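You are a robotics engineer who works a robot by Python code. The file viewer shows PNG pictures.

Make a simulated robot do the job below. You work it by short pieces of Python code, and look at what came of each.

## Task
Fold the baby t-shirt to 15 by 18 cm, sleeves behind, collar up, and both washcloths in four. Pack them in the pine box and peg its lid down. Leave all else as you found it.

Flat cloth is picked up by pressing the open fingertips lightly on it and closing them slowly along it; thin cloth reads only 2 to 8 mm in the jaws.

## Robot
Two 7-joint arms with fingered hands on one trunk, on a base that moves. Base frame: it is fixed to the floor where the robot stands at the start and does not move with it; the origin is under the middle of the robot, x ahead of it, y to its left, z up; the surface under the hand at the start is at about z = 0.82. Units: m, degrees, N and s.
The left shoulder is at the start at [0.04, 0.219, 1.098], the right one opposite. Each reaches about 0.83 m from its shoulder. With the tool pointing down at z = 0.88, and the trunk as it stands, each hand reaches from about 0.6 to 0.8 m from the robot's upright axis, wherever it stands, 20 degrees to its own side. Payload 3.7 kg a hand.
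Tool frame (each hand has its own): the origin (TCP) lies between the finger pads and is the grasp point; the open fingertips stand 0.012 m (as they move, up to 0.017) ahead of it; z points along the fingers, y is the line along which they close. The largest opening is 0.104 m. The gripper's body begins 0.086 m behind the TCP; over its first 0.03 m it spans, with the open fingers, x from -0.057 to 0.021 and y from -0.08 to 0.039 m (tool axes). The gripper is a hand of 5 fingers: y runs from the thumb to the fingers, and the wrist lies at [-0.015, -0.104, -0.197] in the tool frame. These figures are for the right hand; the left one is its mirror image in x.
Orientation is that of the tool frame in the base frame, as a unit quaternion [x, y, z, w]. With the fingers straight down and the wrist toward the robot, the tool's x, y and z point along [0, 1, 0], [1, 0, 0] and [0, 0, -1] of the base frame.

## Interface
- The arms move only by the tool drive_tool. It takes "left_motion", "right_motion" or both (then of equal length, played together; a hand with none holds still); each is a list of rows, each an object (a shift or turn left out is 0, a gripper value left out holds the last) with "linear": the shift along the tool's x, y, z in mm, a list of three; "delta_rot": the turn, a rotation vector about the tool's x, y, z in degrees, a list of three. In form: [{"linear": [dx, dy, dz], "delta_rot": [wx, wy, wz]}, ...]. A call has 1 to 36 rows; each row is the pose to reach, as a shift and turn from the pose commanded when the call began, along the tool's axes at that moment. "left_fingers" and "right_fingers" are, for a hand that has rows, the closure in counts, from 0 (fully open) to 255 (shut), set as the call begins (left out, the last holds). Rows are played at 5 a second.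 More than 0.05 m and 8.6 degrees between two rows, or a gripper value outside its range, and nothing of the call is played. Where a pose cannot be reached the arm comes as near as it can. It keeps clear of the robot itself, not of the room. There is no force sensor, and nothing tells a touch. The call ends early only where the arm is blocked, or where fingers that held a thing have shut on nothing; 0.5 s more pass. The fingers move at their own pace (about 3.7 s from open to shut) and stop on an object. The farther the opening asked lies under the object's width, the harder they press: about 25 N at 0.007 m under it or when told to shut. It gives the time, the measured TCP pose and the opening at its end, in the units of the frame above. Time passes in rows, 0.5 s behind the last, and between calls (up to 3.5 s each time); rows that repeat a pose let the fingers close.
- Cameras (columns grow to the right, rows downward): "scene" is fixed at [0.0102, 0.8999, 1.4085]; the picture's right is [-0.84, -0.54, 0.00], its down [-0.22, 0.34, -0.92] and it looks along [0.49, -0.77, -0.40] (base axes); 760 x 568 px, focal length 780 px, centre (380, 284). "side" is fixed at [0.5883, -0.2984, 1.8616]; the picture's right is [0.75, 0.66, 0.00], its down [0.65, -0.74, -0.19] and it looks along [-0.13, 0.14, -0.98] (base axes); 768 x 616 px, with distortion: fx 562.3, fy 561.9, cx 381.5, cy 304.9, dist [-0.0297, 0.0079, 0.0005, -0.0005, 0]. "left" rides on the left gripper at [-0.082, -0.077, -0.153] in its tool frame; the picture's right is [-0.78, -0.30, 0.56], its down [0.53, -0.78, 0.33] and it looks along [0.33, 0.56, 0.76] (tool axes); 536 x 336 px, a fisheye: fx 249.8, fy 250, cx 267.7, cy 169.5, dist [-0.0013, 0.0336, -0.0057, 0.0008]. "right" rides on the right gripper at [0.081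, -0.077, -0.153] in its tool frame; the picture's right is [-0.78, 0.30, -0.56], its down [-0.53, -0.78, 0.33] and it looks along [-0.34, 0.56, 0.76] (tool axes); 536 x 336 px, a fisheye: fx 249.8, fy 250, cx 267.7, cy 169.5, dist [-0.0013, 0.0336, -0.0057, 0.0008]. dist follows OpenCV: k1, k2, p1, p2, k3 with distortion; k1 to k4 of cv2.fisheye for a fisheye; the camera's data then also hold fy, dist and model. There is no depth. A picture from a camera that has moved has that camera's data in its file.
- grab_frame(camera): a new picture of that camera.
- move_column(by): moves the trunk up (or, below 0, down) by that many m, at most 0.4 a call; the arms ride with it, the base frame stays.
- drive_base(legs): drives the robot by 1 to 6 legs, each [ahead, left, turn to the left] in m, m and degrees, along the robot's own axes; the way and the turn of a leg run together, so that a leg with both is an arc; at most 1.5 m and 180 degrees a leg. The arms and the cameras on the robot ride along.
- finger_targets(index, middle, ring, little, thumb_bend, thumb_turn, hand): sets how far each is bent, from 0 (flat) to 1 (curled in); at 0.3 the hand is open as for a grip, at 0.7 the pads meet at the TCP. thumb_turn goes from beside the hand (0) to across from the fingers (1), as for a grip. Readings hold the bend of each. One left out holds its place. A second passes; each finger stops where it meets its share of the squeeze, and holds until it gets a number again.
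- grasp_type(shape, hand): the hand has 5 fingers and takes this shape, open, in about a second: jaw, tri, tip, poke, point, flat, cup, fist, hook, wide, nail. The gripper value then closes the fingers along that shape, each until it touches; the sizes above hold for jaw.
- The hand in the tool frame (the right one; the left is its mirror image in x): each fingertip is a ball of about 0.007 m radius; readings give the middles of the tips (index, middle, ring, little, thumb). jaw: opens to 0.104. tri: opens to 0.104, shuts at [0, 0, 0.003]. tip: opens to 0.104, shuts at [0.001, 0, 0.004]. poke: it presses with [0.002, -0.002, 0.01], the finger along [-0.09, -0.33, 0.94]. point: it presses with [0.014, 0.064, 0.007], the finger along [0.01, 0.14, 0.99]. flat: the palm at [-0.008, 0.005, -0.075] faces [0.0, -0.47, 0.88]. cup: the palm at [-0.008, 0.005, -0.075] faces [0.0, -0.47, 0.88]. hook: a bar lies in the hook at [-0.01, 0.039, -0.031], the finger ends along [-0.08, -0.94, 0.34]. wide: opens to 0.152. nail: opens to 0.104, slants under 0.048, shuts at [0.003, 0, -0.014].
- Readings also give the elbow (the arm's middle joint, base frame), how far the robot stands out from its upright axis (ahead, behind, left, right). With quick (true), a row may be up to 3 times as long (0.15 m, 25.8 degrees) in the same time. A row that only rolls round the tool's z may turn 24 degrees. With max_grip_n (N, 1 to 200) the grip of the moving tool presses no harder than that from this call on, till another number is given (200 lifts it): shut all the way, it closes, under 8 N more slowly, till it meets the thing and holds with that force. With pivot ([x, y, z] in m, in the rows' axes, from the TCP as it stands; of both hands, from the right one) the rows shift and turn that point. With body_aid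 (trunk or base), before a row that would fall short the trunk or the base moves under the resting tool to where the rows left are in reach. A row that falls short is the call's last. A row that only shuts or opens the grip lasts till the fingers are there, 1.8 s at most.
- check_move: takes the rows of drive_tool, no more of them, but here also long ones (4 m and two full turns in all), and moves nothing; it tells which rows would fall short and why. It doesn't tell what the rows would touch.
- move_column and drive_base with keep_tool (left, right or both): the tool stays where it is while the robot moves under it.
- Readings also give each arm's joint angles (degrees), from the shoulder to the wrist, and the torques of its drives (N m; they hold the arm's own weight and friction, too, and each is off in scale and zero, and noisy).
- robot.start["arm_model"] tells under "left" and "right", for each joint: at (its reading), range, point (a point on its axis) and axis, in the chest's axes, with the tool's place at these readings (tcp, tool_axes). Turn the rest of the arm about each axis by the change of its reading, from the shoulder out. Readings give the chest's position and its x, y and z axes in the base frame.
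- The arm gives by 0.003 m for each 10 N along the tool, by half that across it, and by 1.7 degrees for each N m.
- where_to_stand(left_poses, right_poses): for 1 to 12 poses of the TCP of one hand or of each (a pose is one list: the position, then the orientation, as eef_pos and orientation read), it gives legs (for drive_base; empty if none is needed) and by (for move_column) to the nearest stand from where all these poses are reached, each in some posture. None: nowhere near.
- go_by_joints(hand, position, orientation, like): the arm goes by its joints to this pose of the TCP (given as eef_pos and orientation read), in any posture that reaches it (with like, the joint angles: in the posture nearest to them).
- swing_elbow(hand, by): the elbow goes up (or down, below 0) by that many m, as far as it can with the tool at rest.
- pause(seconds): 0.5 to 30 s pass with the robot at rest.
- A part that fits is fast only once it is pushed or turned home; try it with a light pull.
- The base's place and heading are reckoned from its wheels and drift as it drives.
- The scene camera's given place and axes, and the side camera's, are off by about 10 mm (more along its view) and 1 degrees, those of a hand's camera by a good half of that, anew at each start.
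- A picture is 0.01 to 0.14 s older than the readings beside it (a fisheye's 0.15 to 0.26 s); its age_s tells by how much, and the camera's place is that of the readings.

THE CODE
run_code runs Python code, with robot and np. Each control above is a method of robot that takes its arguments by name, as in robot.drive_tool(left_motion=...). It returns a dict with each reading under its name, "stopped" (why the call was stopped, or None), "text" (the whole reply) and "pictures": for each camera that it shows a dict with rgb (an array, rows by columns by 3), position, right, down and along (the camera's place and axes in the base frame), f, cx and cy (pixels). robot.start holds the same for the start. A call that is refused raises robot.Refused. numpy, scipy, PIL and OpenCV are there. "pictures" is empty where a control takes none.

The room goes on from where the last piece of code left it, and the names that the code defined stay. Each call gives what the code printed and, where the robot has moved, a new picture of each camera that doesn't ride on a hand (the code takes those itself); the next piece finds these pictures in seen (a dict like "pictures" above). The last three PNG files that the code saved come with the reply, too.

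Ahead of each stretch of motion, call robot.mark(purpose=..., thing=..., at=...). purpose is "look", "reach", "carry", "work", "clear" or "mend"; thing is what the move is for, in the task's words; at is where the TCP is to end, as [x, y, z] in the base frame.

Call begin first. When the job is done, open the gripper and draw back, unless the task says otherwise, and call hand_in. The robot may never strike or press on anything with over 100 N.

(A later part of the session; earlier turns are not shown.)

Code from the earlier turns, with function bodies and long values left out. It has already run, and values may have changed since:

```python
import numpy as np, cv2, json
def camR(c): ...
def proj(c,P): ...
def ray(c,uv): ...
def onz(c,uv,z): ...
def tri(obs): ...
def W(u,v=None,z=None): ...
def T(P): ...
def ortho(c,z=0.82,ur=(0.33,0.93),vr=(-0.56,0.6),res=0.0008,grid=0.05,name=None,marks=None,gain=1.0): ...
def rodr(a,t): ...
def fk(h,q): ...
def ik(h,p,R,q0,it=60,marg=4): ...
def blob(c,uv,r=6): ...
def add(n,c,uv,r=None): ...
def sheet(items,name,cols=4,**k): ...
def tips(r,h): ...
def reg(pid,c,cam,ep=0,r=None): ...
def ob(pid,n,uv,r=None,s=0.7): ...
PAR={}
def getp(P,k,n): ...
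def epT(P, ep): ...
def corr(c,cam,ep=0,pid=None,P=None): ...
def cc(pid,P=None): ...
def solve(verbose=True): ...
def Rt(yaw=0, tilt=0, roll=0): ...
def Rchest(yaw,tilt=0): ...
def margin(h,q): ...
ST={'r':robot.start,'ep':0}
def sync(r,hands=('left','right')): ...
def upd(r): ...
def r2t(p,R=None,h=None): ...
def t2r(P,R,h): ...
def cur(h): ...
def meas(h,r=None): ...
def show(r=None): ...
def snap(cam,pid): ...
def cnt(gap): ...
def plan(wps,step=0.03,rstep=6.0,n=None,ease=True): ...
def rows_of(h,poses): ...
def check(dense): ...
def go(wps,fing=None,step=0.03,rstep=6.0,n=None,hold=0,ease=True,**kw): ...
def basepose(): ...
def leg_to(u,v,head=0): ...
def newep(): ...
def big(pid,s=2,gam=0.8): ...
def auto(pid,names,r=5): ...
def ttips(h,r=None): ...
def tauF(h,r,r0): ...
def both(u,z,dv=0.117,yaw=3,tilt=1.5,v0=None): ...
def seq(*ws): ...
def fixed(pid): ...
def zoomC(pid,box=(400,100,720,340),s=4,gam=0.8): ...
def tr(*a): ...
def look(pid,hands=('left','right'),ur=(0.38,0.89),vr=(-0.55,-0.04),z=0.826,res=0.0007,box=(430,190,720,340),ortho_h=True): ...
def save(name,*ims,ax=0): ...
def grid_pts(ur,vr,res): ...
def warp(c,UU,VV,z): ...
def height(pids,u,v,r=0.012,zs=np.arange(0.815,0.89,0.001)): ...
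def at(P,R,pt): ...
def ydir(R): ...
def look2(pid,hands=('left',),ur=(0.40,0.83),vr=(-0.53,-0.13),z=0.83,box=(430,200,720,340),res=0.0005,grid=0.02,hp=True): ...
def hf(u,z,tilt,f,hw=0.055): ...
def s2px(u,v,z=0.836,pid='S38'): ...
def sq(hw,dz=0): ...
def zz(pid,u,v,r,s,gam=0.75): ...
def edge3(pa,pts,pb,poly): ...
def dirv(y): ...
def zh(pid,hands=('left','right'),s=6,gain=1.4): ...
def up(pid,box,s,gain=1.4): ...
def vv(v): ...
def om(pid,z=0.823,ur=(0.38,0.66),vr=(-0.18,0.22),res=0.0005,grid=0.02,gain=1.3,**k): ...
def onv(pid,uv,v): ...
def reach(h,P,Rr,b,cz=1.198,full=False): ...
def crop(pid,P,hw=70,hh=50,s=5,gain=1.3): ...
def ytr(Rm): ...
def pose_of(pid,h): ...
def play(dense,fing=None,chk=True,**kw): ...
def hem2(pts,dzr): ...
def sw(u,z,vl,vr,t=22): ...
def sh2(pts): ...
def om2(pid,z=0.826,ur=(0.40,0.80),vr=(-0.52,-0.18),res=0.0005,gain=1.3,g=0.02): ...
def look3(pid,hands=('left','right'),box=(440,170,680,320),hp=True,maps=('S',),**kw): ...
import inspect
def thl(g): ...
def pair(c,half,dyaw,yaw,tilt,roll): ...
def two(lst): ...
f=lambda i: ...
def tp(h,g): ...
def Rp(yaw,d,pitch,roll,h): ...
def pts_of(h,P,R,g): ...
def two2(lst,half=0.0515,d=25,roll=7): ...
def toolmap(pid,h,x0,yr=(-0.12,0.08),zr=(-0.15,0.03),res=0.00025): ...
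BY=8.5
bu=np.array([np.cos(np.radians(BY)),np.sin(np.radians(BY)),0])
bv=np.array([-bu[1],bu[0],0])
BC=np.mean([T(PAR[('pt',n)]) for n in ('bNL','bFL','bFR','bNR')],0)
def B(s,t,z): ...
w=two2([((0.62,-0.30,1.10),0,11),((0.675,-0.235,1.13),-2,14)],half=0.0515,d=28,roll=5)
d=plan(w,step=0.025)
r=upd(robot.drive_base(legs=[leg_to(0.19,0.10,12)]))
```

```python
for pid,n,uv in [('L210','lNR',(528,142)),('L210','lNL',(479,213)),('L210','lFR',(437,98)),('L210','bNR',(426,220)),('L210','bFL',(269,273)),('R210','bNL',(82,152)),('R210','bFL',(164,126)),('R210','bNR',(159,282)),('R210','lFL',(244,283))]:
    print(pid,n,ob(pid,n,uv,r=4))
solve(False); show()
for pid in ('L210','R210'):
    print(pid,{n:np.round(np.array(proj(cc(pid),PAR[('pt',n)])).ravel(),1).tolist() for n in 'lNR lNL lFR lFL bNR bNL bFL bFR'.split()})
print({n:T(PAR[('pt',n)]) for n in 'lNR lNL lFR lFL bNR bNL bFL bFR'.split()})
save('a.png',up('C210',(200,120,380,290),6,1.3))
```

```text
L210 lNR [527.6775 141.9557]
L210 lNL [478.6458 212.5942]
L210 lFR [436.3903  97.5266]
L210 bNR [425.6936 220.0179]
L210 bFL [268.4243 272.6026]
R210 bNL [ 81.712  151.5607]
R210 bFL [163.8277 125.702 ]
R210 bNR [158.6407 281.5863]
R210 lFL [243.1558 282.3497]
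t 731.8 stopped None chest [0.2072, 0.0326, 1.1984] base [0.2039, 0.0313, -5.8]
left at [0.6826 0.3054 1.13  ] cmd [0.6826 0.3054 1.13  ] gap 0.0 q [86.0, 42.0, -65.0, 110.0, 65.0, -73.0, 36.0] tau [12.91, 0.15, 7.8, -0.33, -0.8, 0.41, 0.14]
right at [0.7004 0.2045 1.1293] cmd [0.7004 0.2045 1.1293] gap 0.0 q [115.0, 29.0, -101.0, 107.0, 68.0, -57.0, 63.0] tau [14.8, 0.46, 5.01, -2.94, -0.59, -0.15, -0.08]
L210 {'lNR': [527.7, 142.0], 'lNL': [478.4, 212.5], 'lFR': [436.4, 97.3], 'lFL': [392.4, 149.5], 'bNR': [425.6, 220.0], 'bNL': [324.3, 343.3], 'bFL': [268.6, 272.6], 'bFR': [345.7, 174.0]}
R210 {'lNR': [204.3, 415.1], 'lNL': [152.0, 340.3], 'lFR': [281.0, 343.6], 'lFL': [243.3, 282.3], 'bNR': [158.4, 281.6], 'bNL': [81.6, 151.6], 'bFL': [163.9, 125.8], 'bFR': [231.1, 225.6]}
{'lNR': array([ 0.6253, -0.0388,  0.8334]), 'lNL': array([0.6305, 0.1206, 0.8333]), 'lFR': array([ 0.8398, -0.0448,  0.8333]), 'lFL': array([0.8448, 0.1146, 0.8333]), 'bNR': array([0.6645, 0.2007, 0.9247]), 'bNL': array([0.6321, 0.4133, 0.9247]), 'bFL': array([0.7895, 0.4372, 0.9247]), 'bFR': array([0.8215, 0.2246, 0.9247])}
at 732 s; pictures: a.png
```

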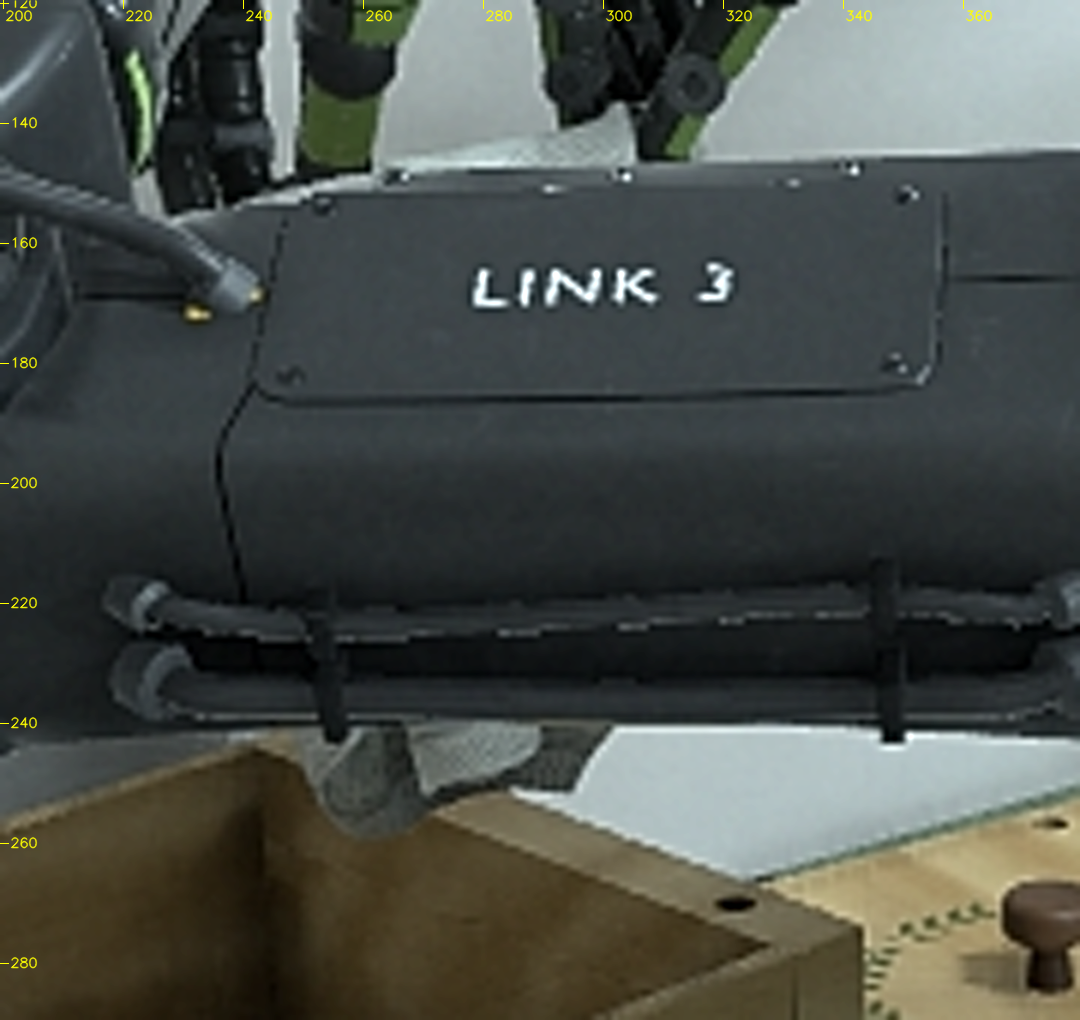

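```python
def iB(p):
    q=np.array(p)-BC; return np.array([q@bu+0.1065,q@bv,p[2]])
def bmap(pid,z,sr=(-0.04,0.26),tr_=(-0.14,0.14),res=0.0004,gain=1.4,g=0.02):
    c=cc(pid); ss=np.arange(sr[1],sr[0],-res); ts=np.arange(tr_[1],tr_[0],-res)
    Tt,S=np.meshgrid(ts,ss); p=BC+bu*(S[...,None]-0.1065)+bv*Tt[...,None]; p[...,2]=z
    Wm=np.stack([W(1,0,0),W(0,1,0),W(0,0,1)],1); pts=p.reshape(-1,3)@Wm.T
    uv=np.array(proj(c,pts)).reshape(len(ss),len(ts),2).astype(np.float32)
    im=np.clip(cv2.remap(c['rgb'],uv[...,0],uv[...,1],cv2.INTER_CUBIC)*gain,0,255).astype(np.uint8); ov=im.copy()
    for t in np.arange(np.ceil(tr_[0]/g-1e-6)*g,tr_[1]+1e-9,g):
        x=int(round((tr_[1]-t)/res)); cv2.line(ov,(x,14),(x,im.shape[0]),(255,255,0),1)
    for s in np.arange(np.ceil(sr[0]/g-1e-6)*g,sr[1]+1e-9,g):
        y=int(round((sr[1]-s)/res)); cv2.line(ov,(20,y),(im.shape[1],y),(255,255,0),1)
    im=cv2.addWeighted(ov,0.25,im,0.75,0)
    for t in np.arange(np.ceil(tr_[0]/g-1e-6)*g,tr_[1]+1e-9,g):
        x=int(round((tr_[1]-t)/res)); s='%d'%round(t*100); cv2.putText(im,s,(x-4*len(s),11),0,0.4,(0,255,255),1,cv2.LINE_AA)
    for s in np.arange(np.ceil(sr[0]/g-1e-6)*g,sr[1]+1e-9,g):
        y=int(round((sr[1]-s)/res)); cv2.putText(im,'%d'%round(s*100),(1,y+4),0,0.4,(0,255,255),1,cv2.LINE_AA)
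    return im
save('a.png',bmap('S209',0.9247),bmap('R210',0.9247),ax=1)
print('hands',iB(meas('left')),iB(meas('right')))
for n,a in [('hem L',(('L210',(381,286)),('R210',(110,212)))),('hem R',(('L210',(438,191)),('R210',(178,296))))]:
    print(n,iB(tr(*a)))
save('c.png',up('S210',(520,230,700,390),6,1.3))
```

```text
hands [ 0.0607 -0.0069  1.13  ] [ 0.0633 -0.1093  1.1293]
[0.6298 0.2946 0.9819] [[-0.2, -0.1], [-0.2, 0.1]]
hem L [ 0.0068 -0.0097  0.9819]
[0.654  0.1783 0.9927] [[-0.8, -0.6], [-0.9, 0.6]]
hem R [ 0.0136 -0.1283  0.9927]
at 732 s; pictures: a.png, c.png
```

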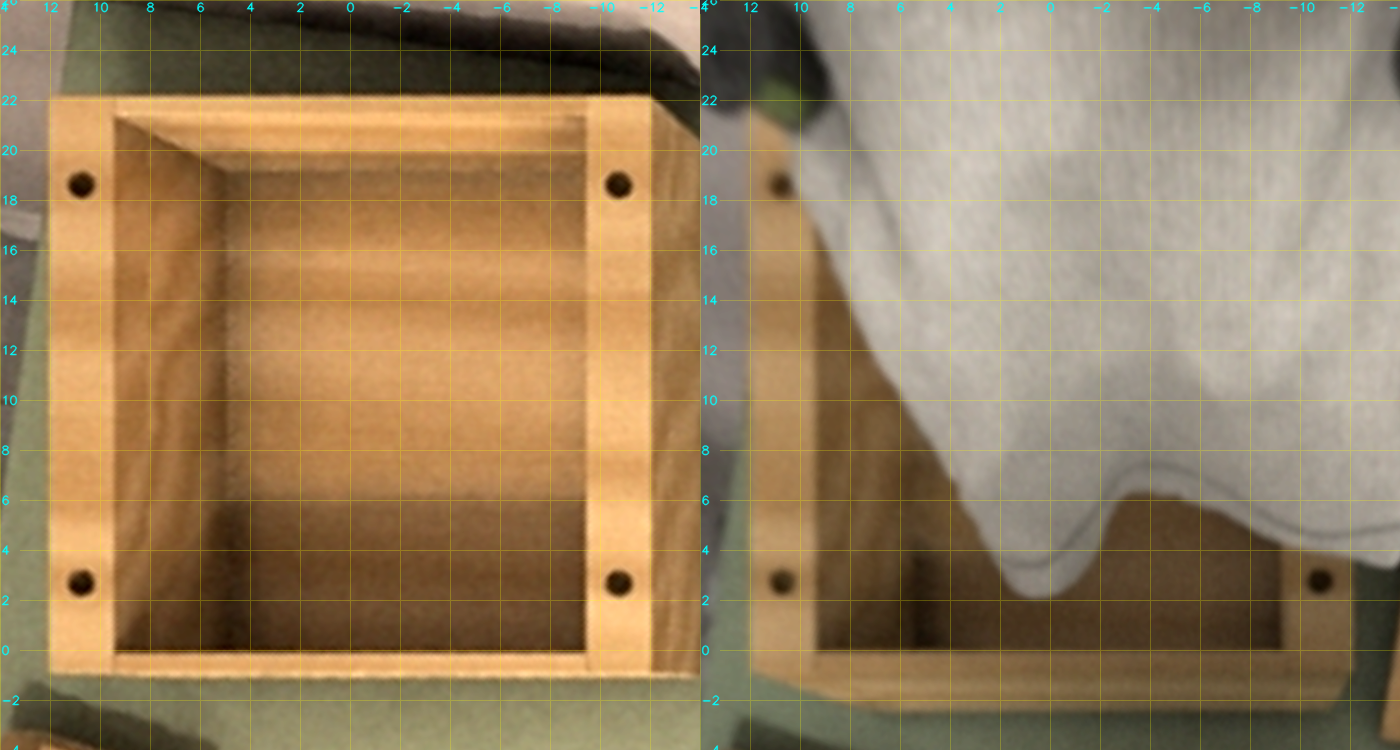

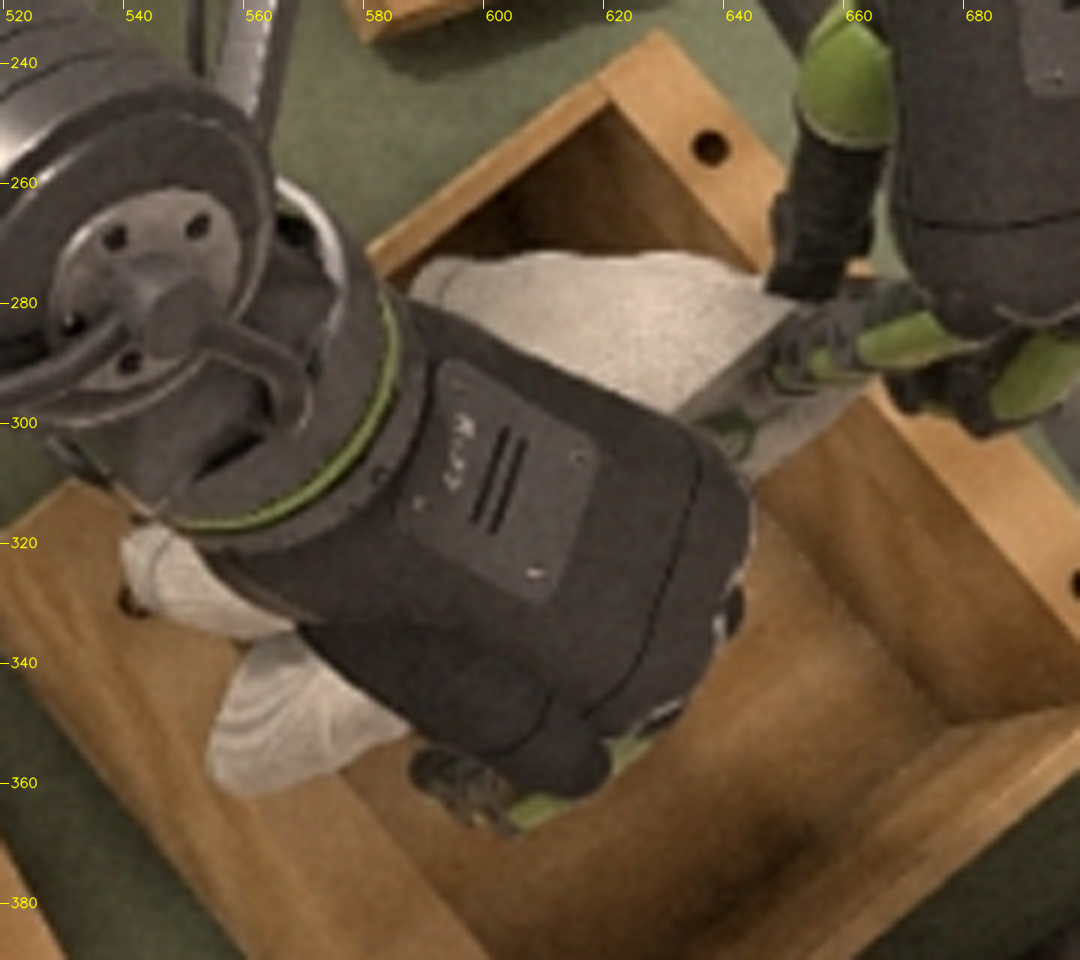

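```python
print(iB(T(onz(cc('S210'),(556,360),0.975))))
robot.mark(purpose='carry',thing='baby t-shirt',at=W(*B(0.04,0.05,0.875)).tolist())
w=two2([(B(0.14,-0.008,1.125),BY,16),(B(0.18,0.001,1.09),BY,18),(B(0.184,0.001,1.022),BY,18)],half=0.052,d=30,roll=4)
d=plan(w,step=0.02); print(check(d)); r=play(d); show()
def lookB(pid,z=0.845,maps=('S',),box=(120,180,360,380),hands=('left','right')):
    fixed(pid)
    for h in hands: snap(h,h[0].upper()+pid)
    save('a.png',*[bmap(m+pid,z) for m in maps],ax=1)
    if box: save('c.png',up('C'+pid,box,5,1.4))
    if hands: save('h.png',*[big(h[0].upper()+pid) for h in hands])
lookB('211')
```

```text
[ 0.0739 -0.137   0.975 ]
every row is in reach
left fingertips at the last pose, as now bent (base frame): [[0.87, 0.095, 1.02], [0.882, 0.111, 1.022], [0.889, 0.126, 1.026], [0.896, 0.136, 1.04], [0.863, 0.109, 1.018]]
right fingertips at the last pose, as now bent (base frame): [[0.86, 0.012, 1.018], [0.861, -0.008, 1.018], [0.863, -0.022, 1.023], [0.866, -0.035, 1.036], [0.846, 0.003, 1.015]]
t 735.5 stopped None chest [0.2075, 0.0323, 1.199] base [0.2039, 0.0313, -5.9]
left at [0.796  0.3828 1.0219] cmd [0.7957 0.3828 1.022 ] gap 0.0 q [74.0, 39.0, -67.0, 82.0, 65.0, -49.0, 7.0] tau [15.35, 1.25, 7.9, 0.34, -0.76, 0.5, 0.05]
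right at [0.8108 0.2808 1.0225] cmd [0.8111 0.28   1.022 ] gap 0.0 q [99.0, 12.0, -106.0, 76.0, 55.0, -43.0, 58.0] tau [17.91, 2.06, 4.45, -2.83, -0.56, -0.29, -0.13]
at 736 s; pictures: scene, side, a.png, c.png, h.png
```

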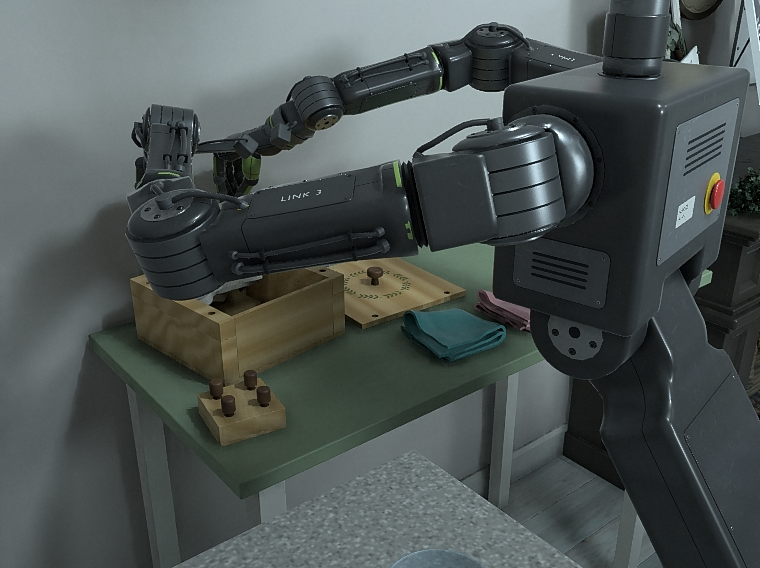

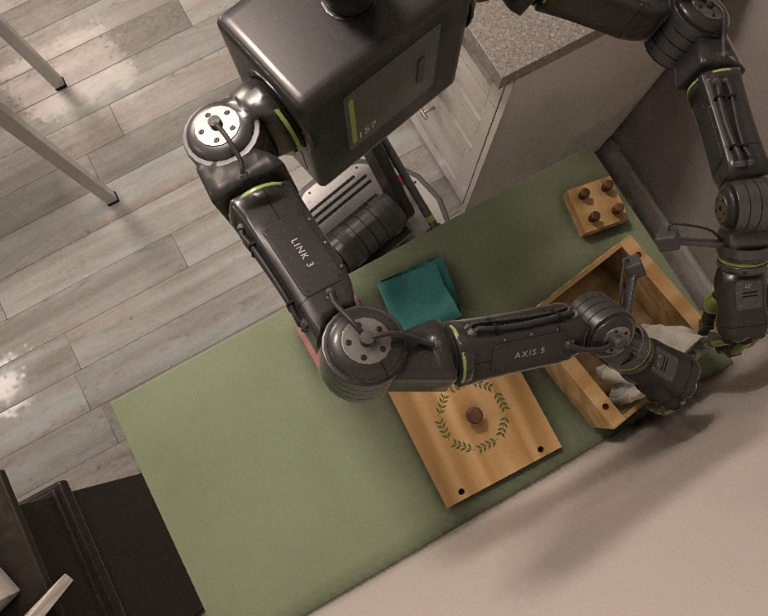

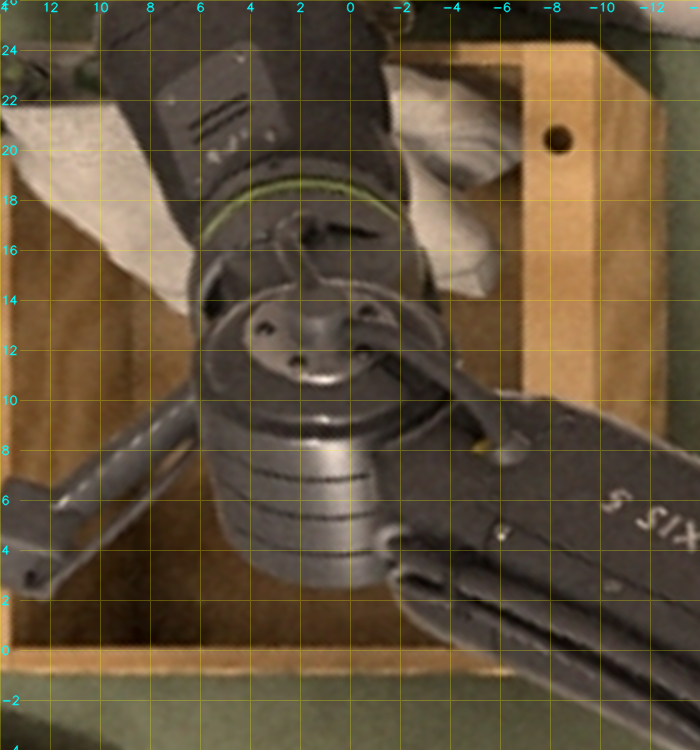

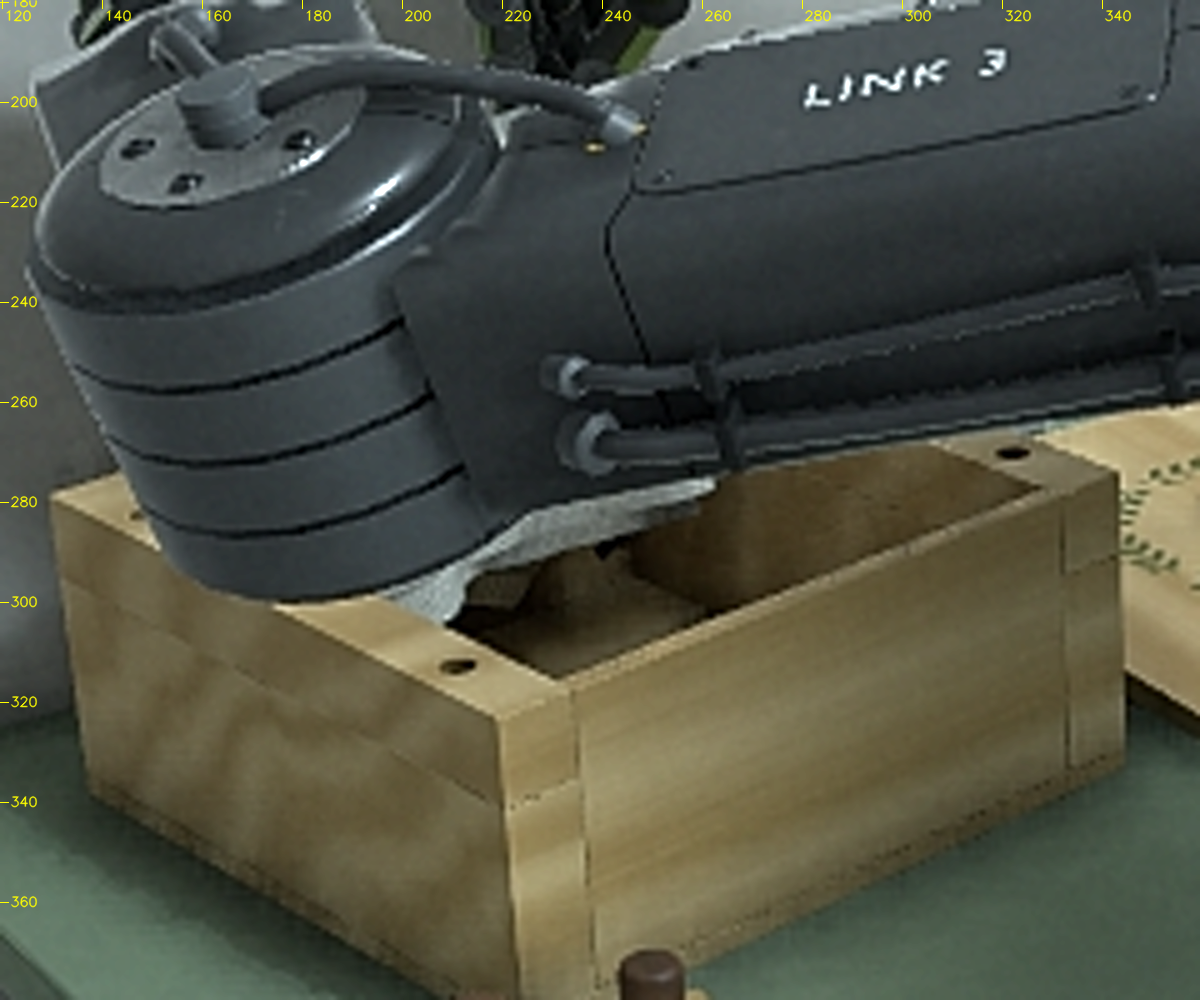

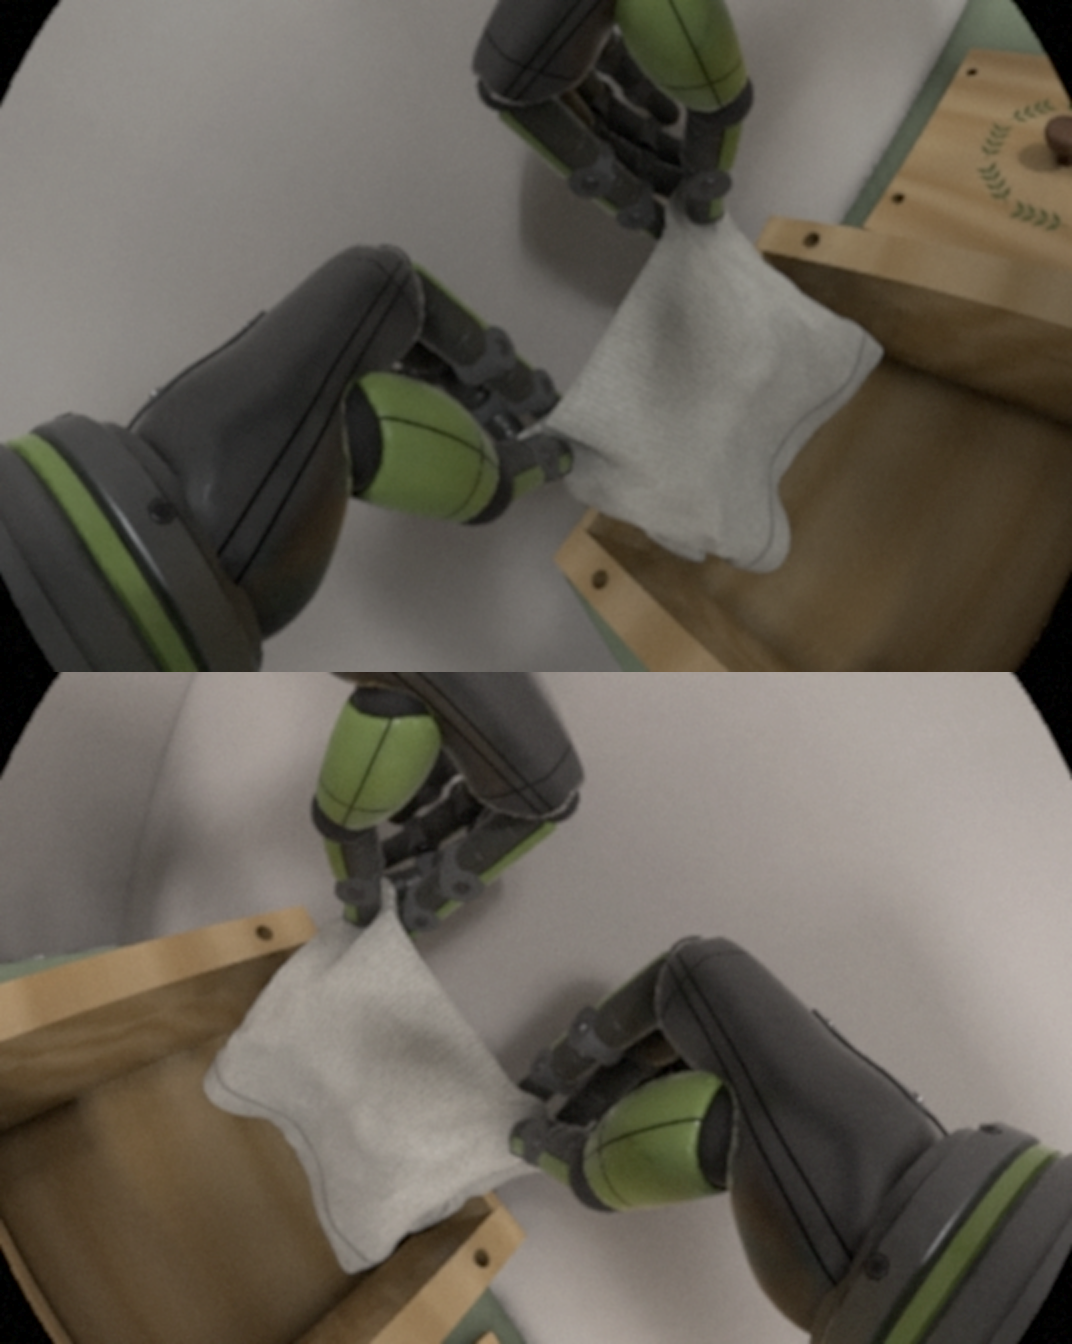

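```python
def onplane(pid,uv,t):
    c=cc(pid); d=ray(c,np.array([uv],float))[0]; o=iB(T(c['position'])); e=iB(T(c['position']+d))-o
    return o+e*(t-o[1])/e[1]
print(onplane('C211',(240,291),-0.04),onplane('C211',(220,302),0.03),onplane('C211',(262,276),-0.07))
w=two2([(B(0.172,0.001,0.998),BY,18),(B(0.145,0.001,0.972),BY,18),(B(0.115,0.001,0.957),BY,17),(B(0.075,0.001,0.955),BY,15)],half=0.052,d=31,roll=4)
d=plan(w,step=0.016); r=play(d); show()
lookB('212')
```

```text
[ 0.1577 -0.04    0.8711] [0.116  0.03   0.8876] [ 0.1346 -0.07    0.8956]
t 739.3 stopped None chest [0.2067, 0.0327, 1.198] base [0.2039, 0.0313, -5.9]
left at [0.6883 0.3662 0.9551] cmd [0.6879 0.3667 0.955 ] gap 0.0 q [63.0, 52.0, -68.0, 107.0, 54.0, -48.0, 22.0] tau [12.26, 2.88, 7.94, 0.67, -0.64, 0.29, -0.02]
right at [0.7031 0.264  0.9552] cmd [0.7033 0.2638 0.955 ] gap 0.0 q [93.0, 17.0, -108.0, 99.0, 37.0, -54.0, 78.0] tau [15.99, 0.58, 4.76, -1.32, -0.53, -0.64, -0.12]
at 739 s; pictures: scene, side, a.png, c.png, h.png
```

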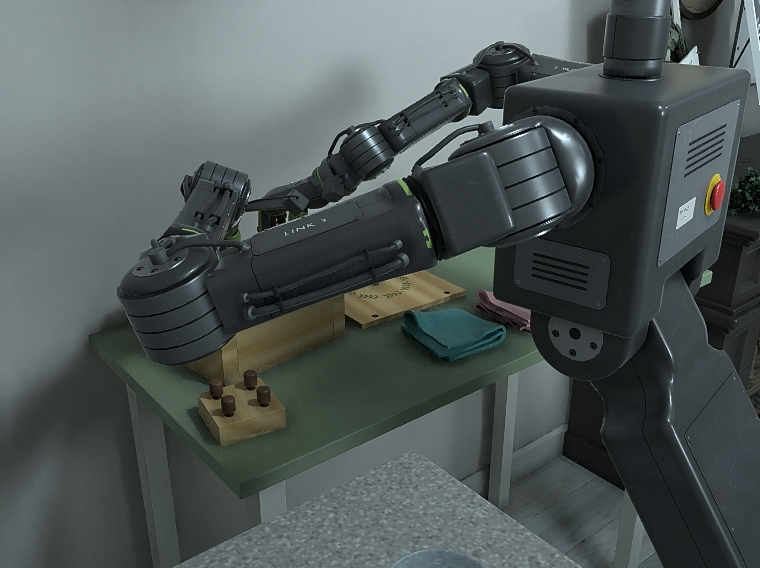

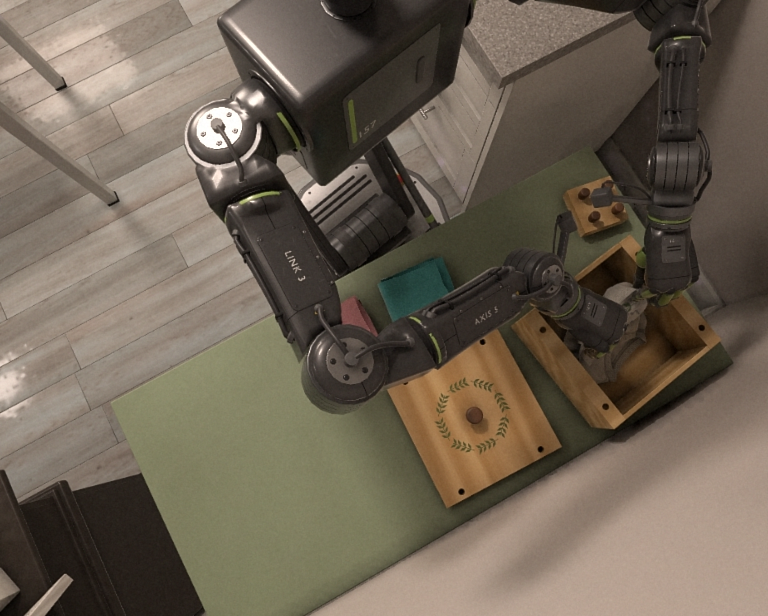

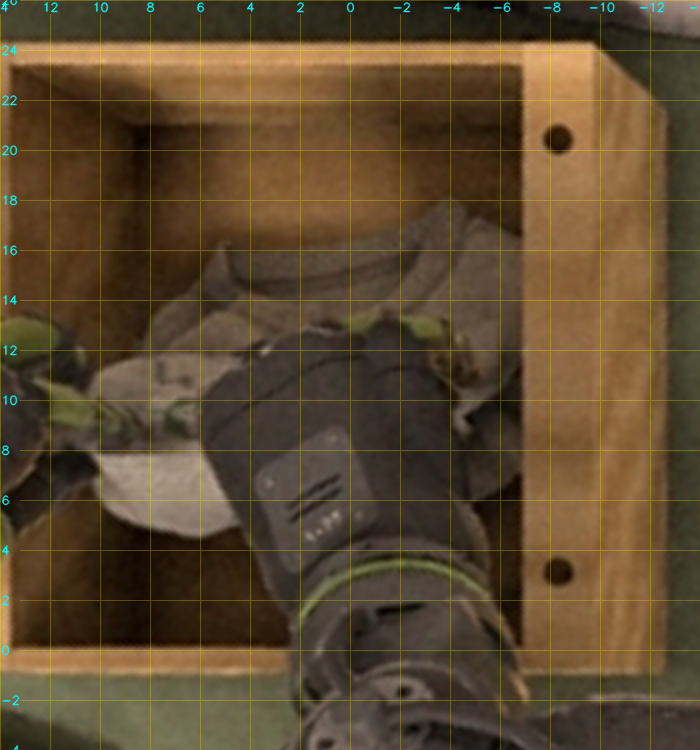

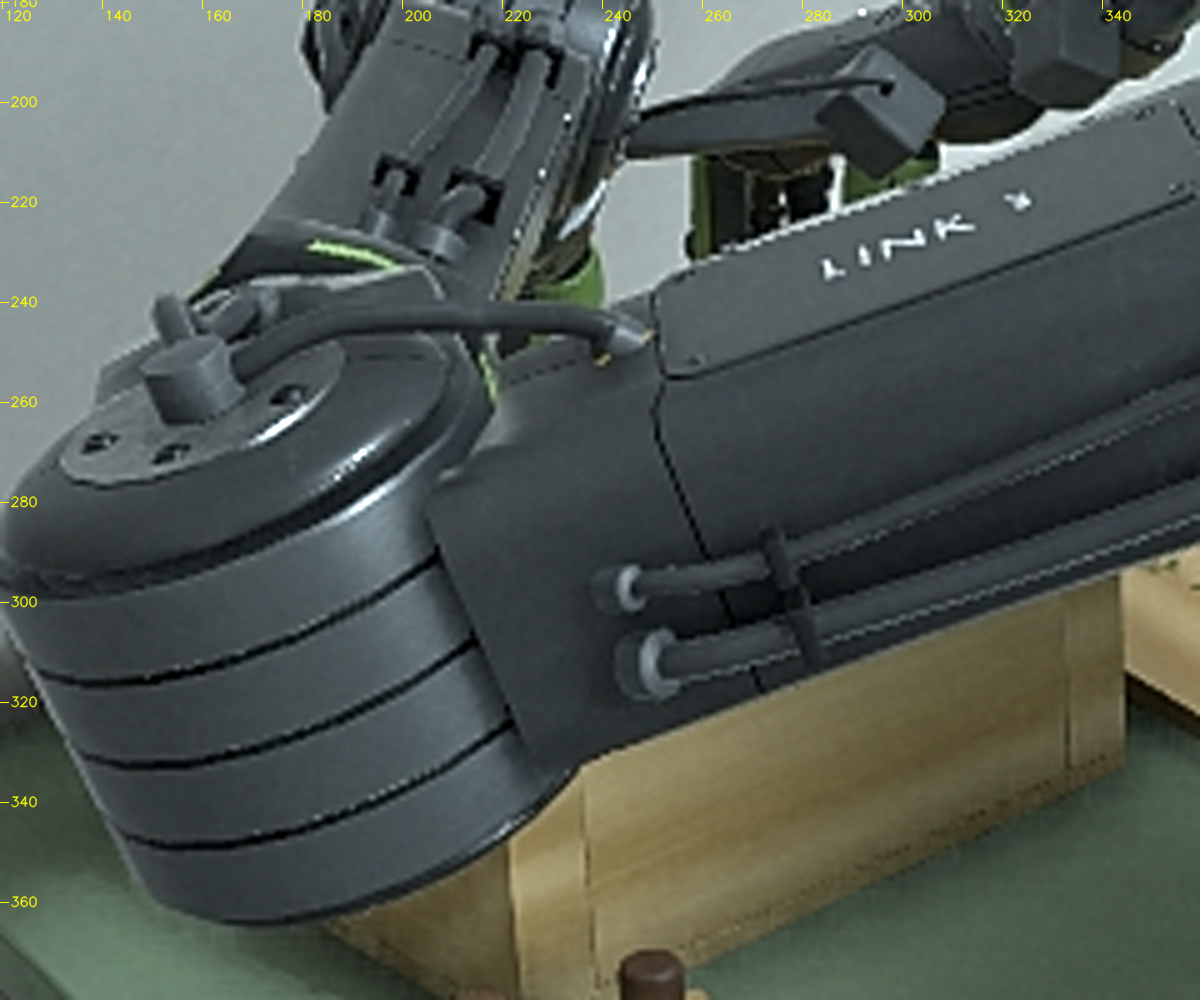

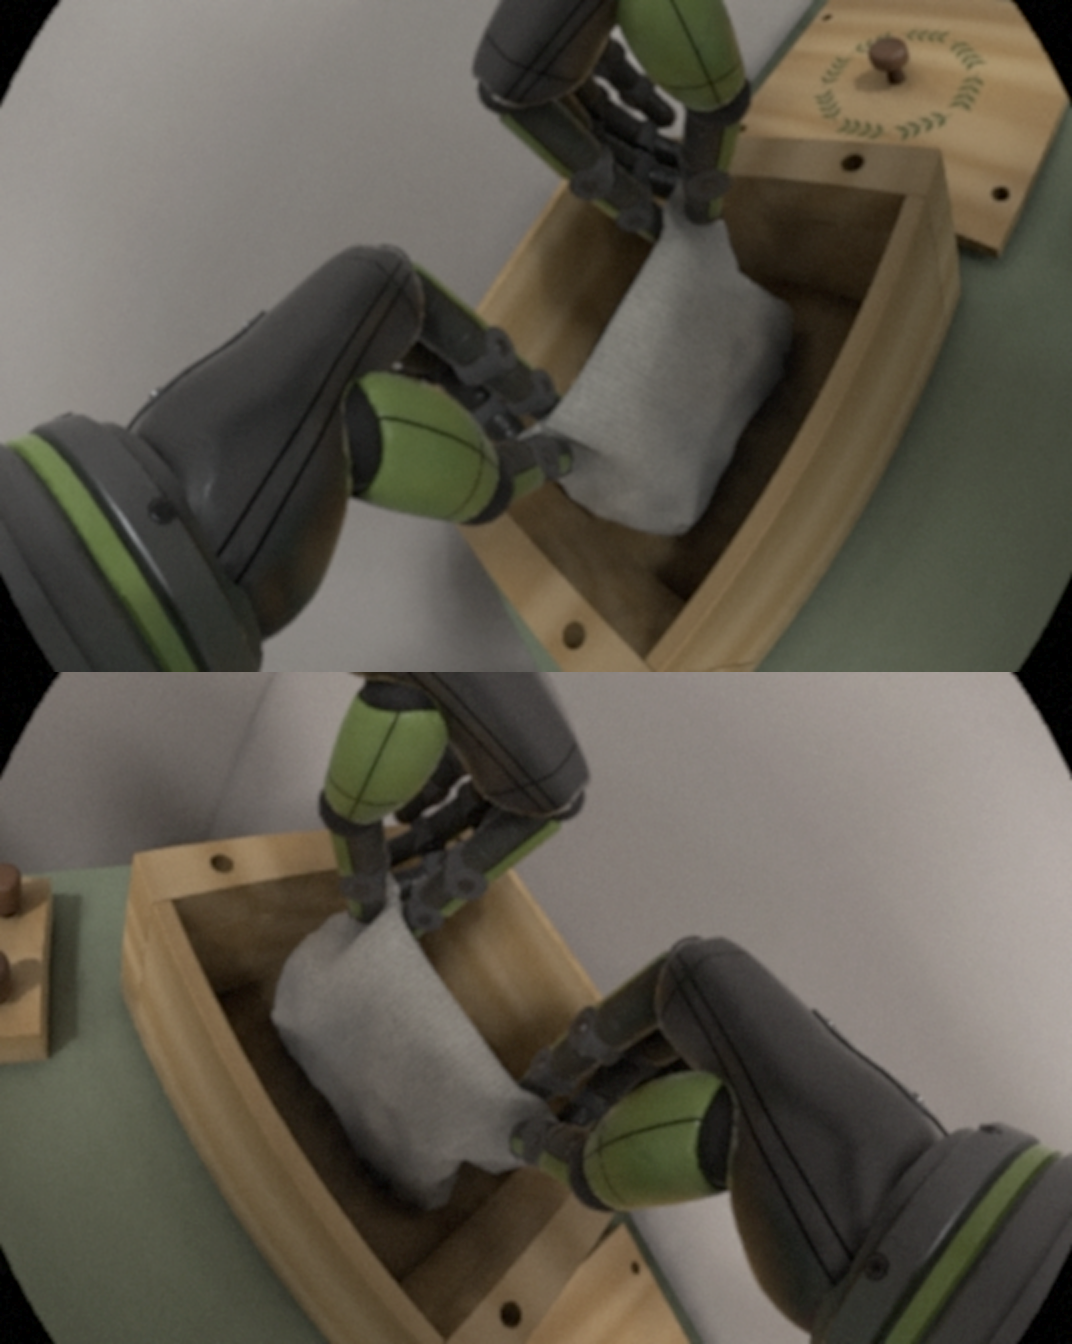

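```python
def elb(h,r=None):
    r=r or ST['r']; return T(r2t(np.array(r[h+'_elbow']),None,h))
print(elb('left'),elb('right'))
w1=two2([(B(0.056,0.0005,0.948),BY,4)],half=0.051,d=36,roll=1)
w2=two2([(B(0.046,0.0,0.928),BY,-5),(B(0.043,0.0,0.905),BY,-9)],half=0.0505,d=38,roll=0)
w={h:w1[h]+w2[h] for h in w1}
for h in w: print(h,[iB(p).round(3).tolist() for p in pts_of(h,*w[h][-1],0.0)])
d=plan(w,step=0.01,rstep=4); r=play(d); show(); print(elb('left'),elb('right'))
lookB('213',box=None)
```

```text
[0.313  0.5931 1.1089] [ 0.5905 -0.114   1.2128]
left [[0.044, 0.041, 0.901], [0.055, 0.055, 0.899], [0.066, 0.068, 0.901], [0.077, 0.08, 0.916], [0.036, 0.055, 0.903], [-0.042, 0.034, 1.073], [0.073, 0.004, 0.961]]
right [[0.044, -0.041, 0.901], [0.055, -0.055, 0.899], [0.066, -0.068, 0.901], [0.077, -0.08, 0.916], [0.036, -0.055, 0.903], [-0.042, -0.034, 1.073], [0.073, -0.004, 0.961]]
t 741.8 stopped None chest [0.2071, 0.0322, 1.1989] base [0.2039, 0.0313, -5.9]
left at [0.6565 0.3592 0.9051] cmd [0.6566 0.3595 0.905 ] gap 0.0 q [66.0, 45.0, -72.0, 94.0, 76.0, -61.0, 6.0] tau [12.91, 2.34, 7.55, 1.04, -0.45, 0.24, 0.06]
right at [0.6717 0.2597 0.9052] cmd [0.6716 0.2596 0.905 ] gap 0.0 q [92.0, 14.0, -109.0, 86.0, 73.0, -46.0, 50.0] tau [16.69, 0.23, 4.48, -1.79, -0.1, -0.05, -0.22]
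[0.3468 0.5743 1.1099] [ 0.5904 -0.0983  1.2038]
at 742 s; pictures: scene, side, a.png, h.png
```

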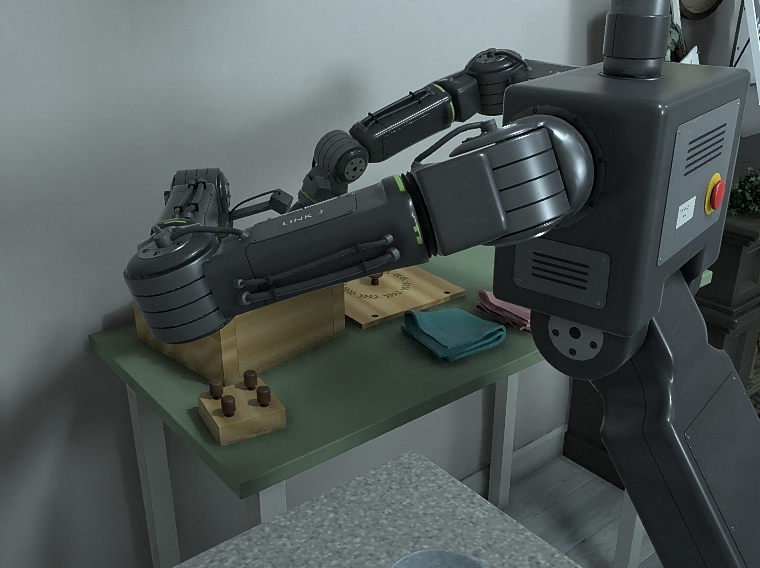

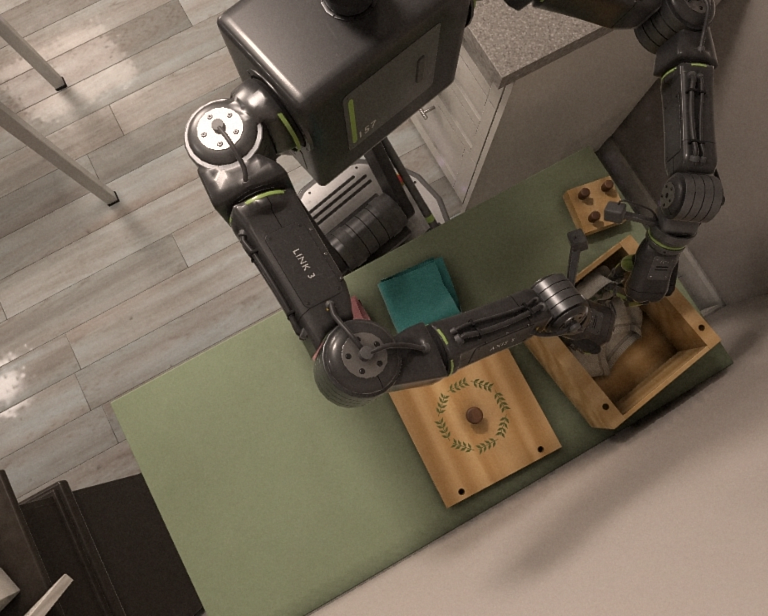

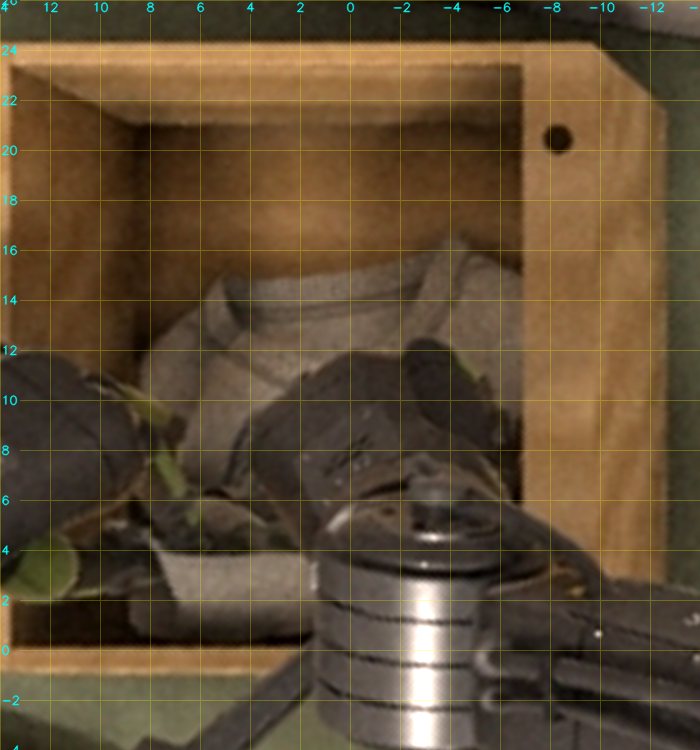

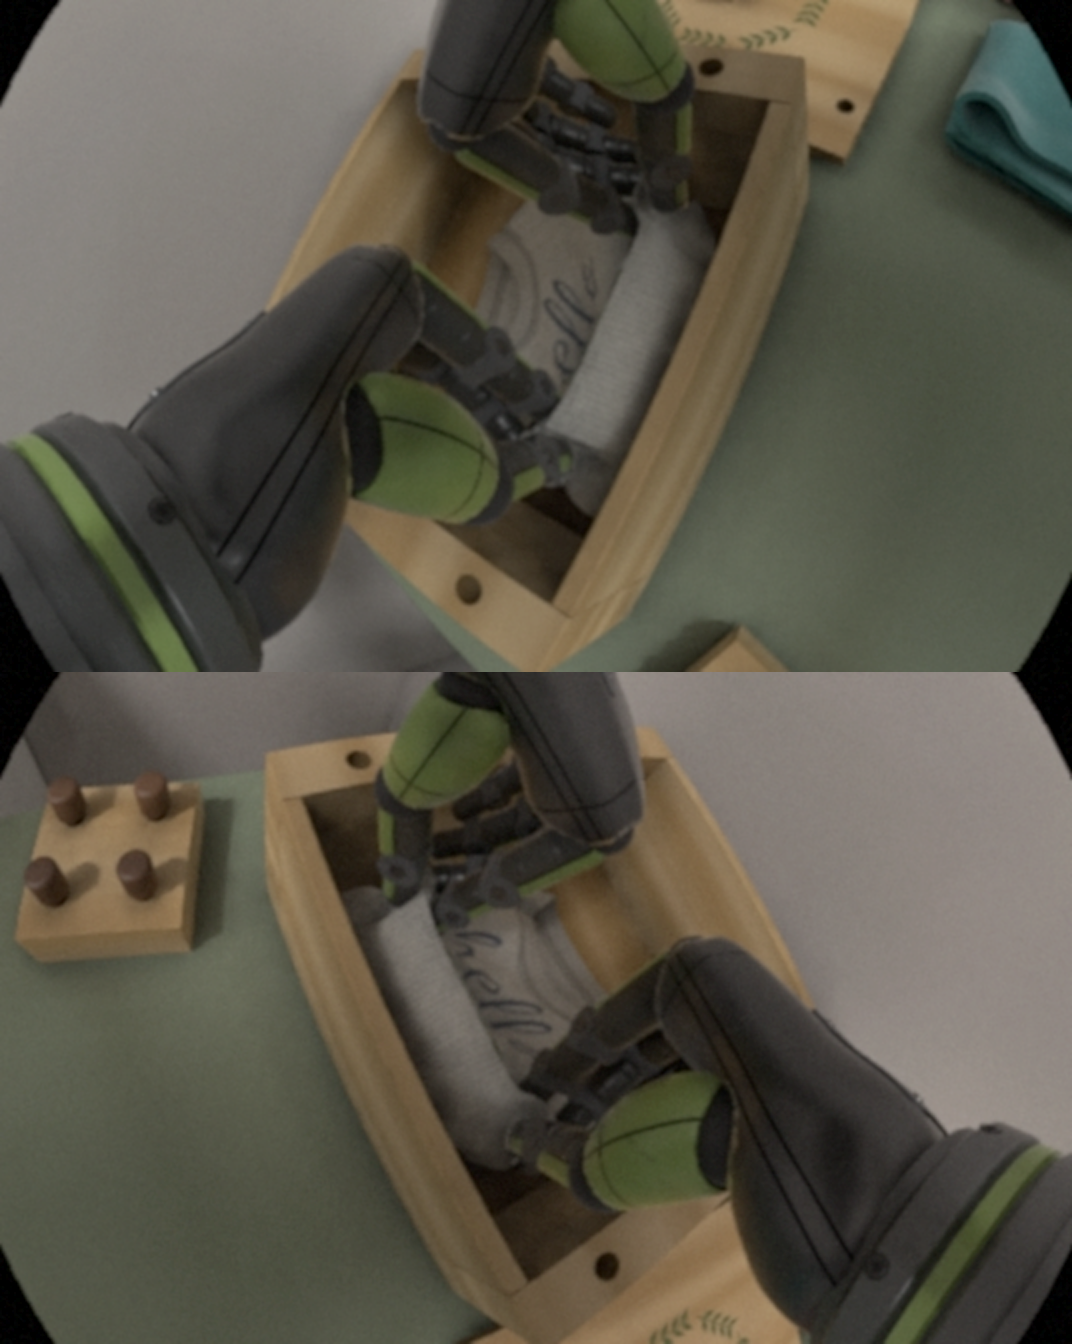

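```python
w=two2([(B(0.056,0.0,0.905),BY,5),(B(0.072,0.0,0.898),BY,17),(B(0.078,0.0,0.888),BY,20)],half=0.0505,d=38,roll=0)
for h in w: print(h,[iB(p).round(3).tolist() for p in pts_of(h,*w[h][-1],0.0)])
d=plan(w,step=0.008,rstep=4); r=play(d); show(); print(elb('left'),elb('right'))
lookB('214',box=None)
```

```text
left [[0.081, 0.041, 0.885], [0.091, 0.055, 0.888], [0.1, 0.068, 0.896], [0.103, 0.08, 0.914], [0.073, 0.055, 0.883], [-0.078, 0.034, 0.994], [0.077, 0.004, 0.951]]
right [[0.081, -0.041, 0.885], [0.091, -0.055, 0.888], [0.1, -0.068, 0.896], [0.103, -0.08, 0.914], [0.073, -0.055, 0.883], [-0.078, -0.034, 0.994], [0.077, -0.004, 0.951]]
t 744.5 stopped None chest [0.2066, 0.0324, 1.1992] base [0.2039, 0.0313, -5.9]
left at [0.6911 0.3639 0.8888] cmd [0.6913 0.3647 0.888 ] gap 0.0 q [54.0, 50.0, -70.0, 105.0, 39.0, -38.0, 19.0] tau [11.71, 3.21, 7.71, 1.16, -0.53, 0.41, 0.01]
right at [0.7059 0.2647 0.8886] cmd [0.7062 0.2648 0.888 ] gap 0.0 q [85.0, 14.0, -113.0, 96.0, 21.0, -53.0, 79.0] tau [15.86, 0.04, 4.37, -0.98, -0.38, -0.57, -0.17]
[0.3033 0.5845 1.0758] [ 0.5891 -0.101   1.1692]
at 745 s; pictures: scene, side, a.png, h.png
```

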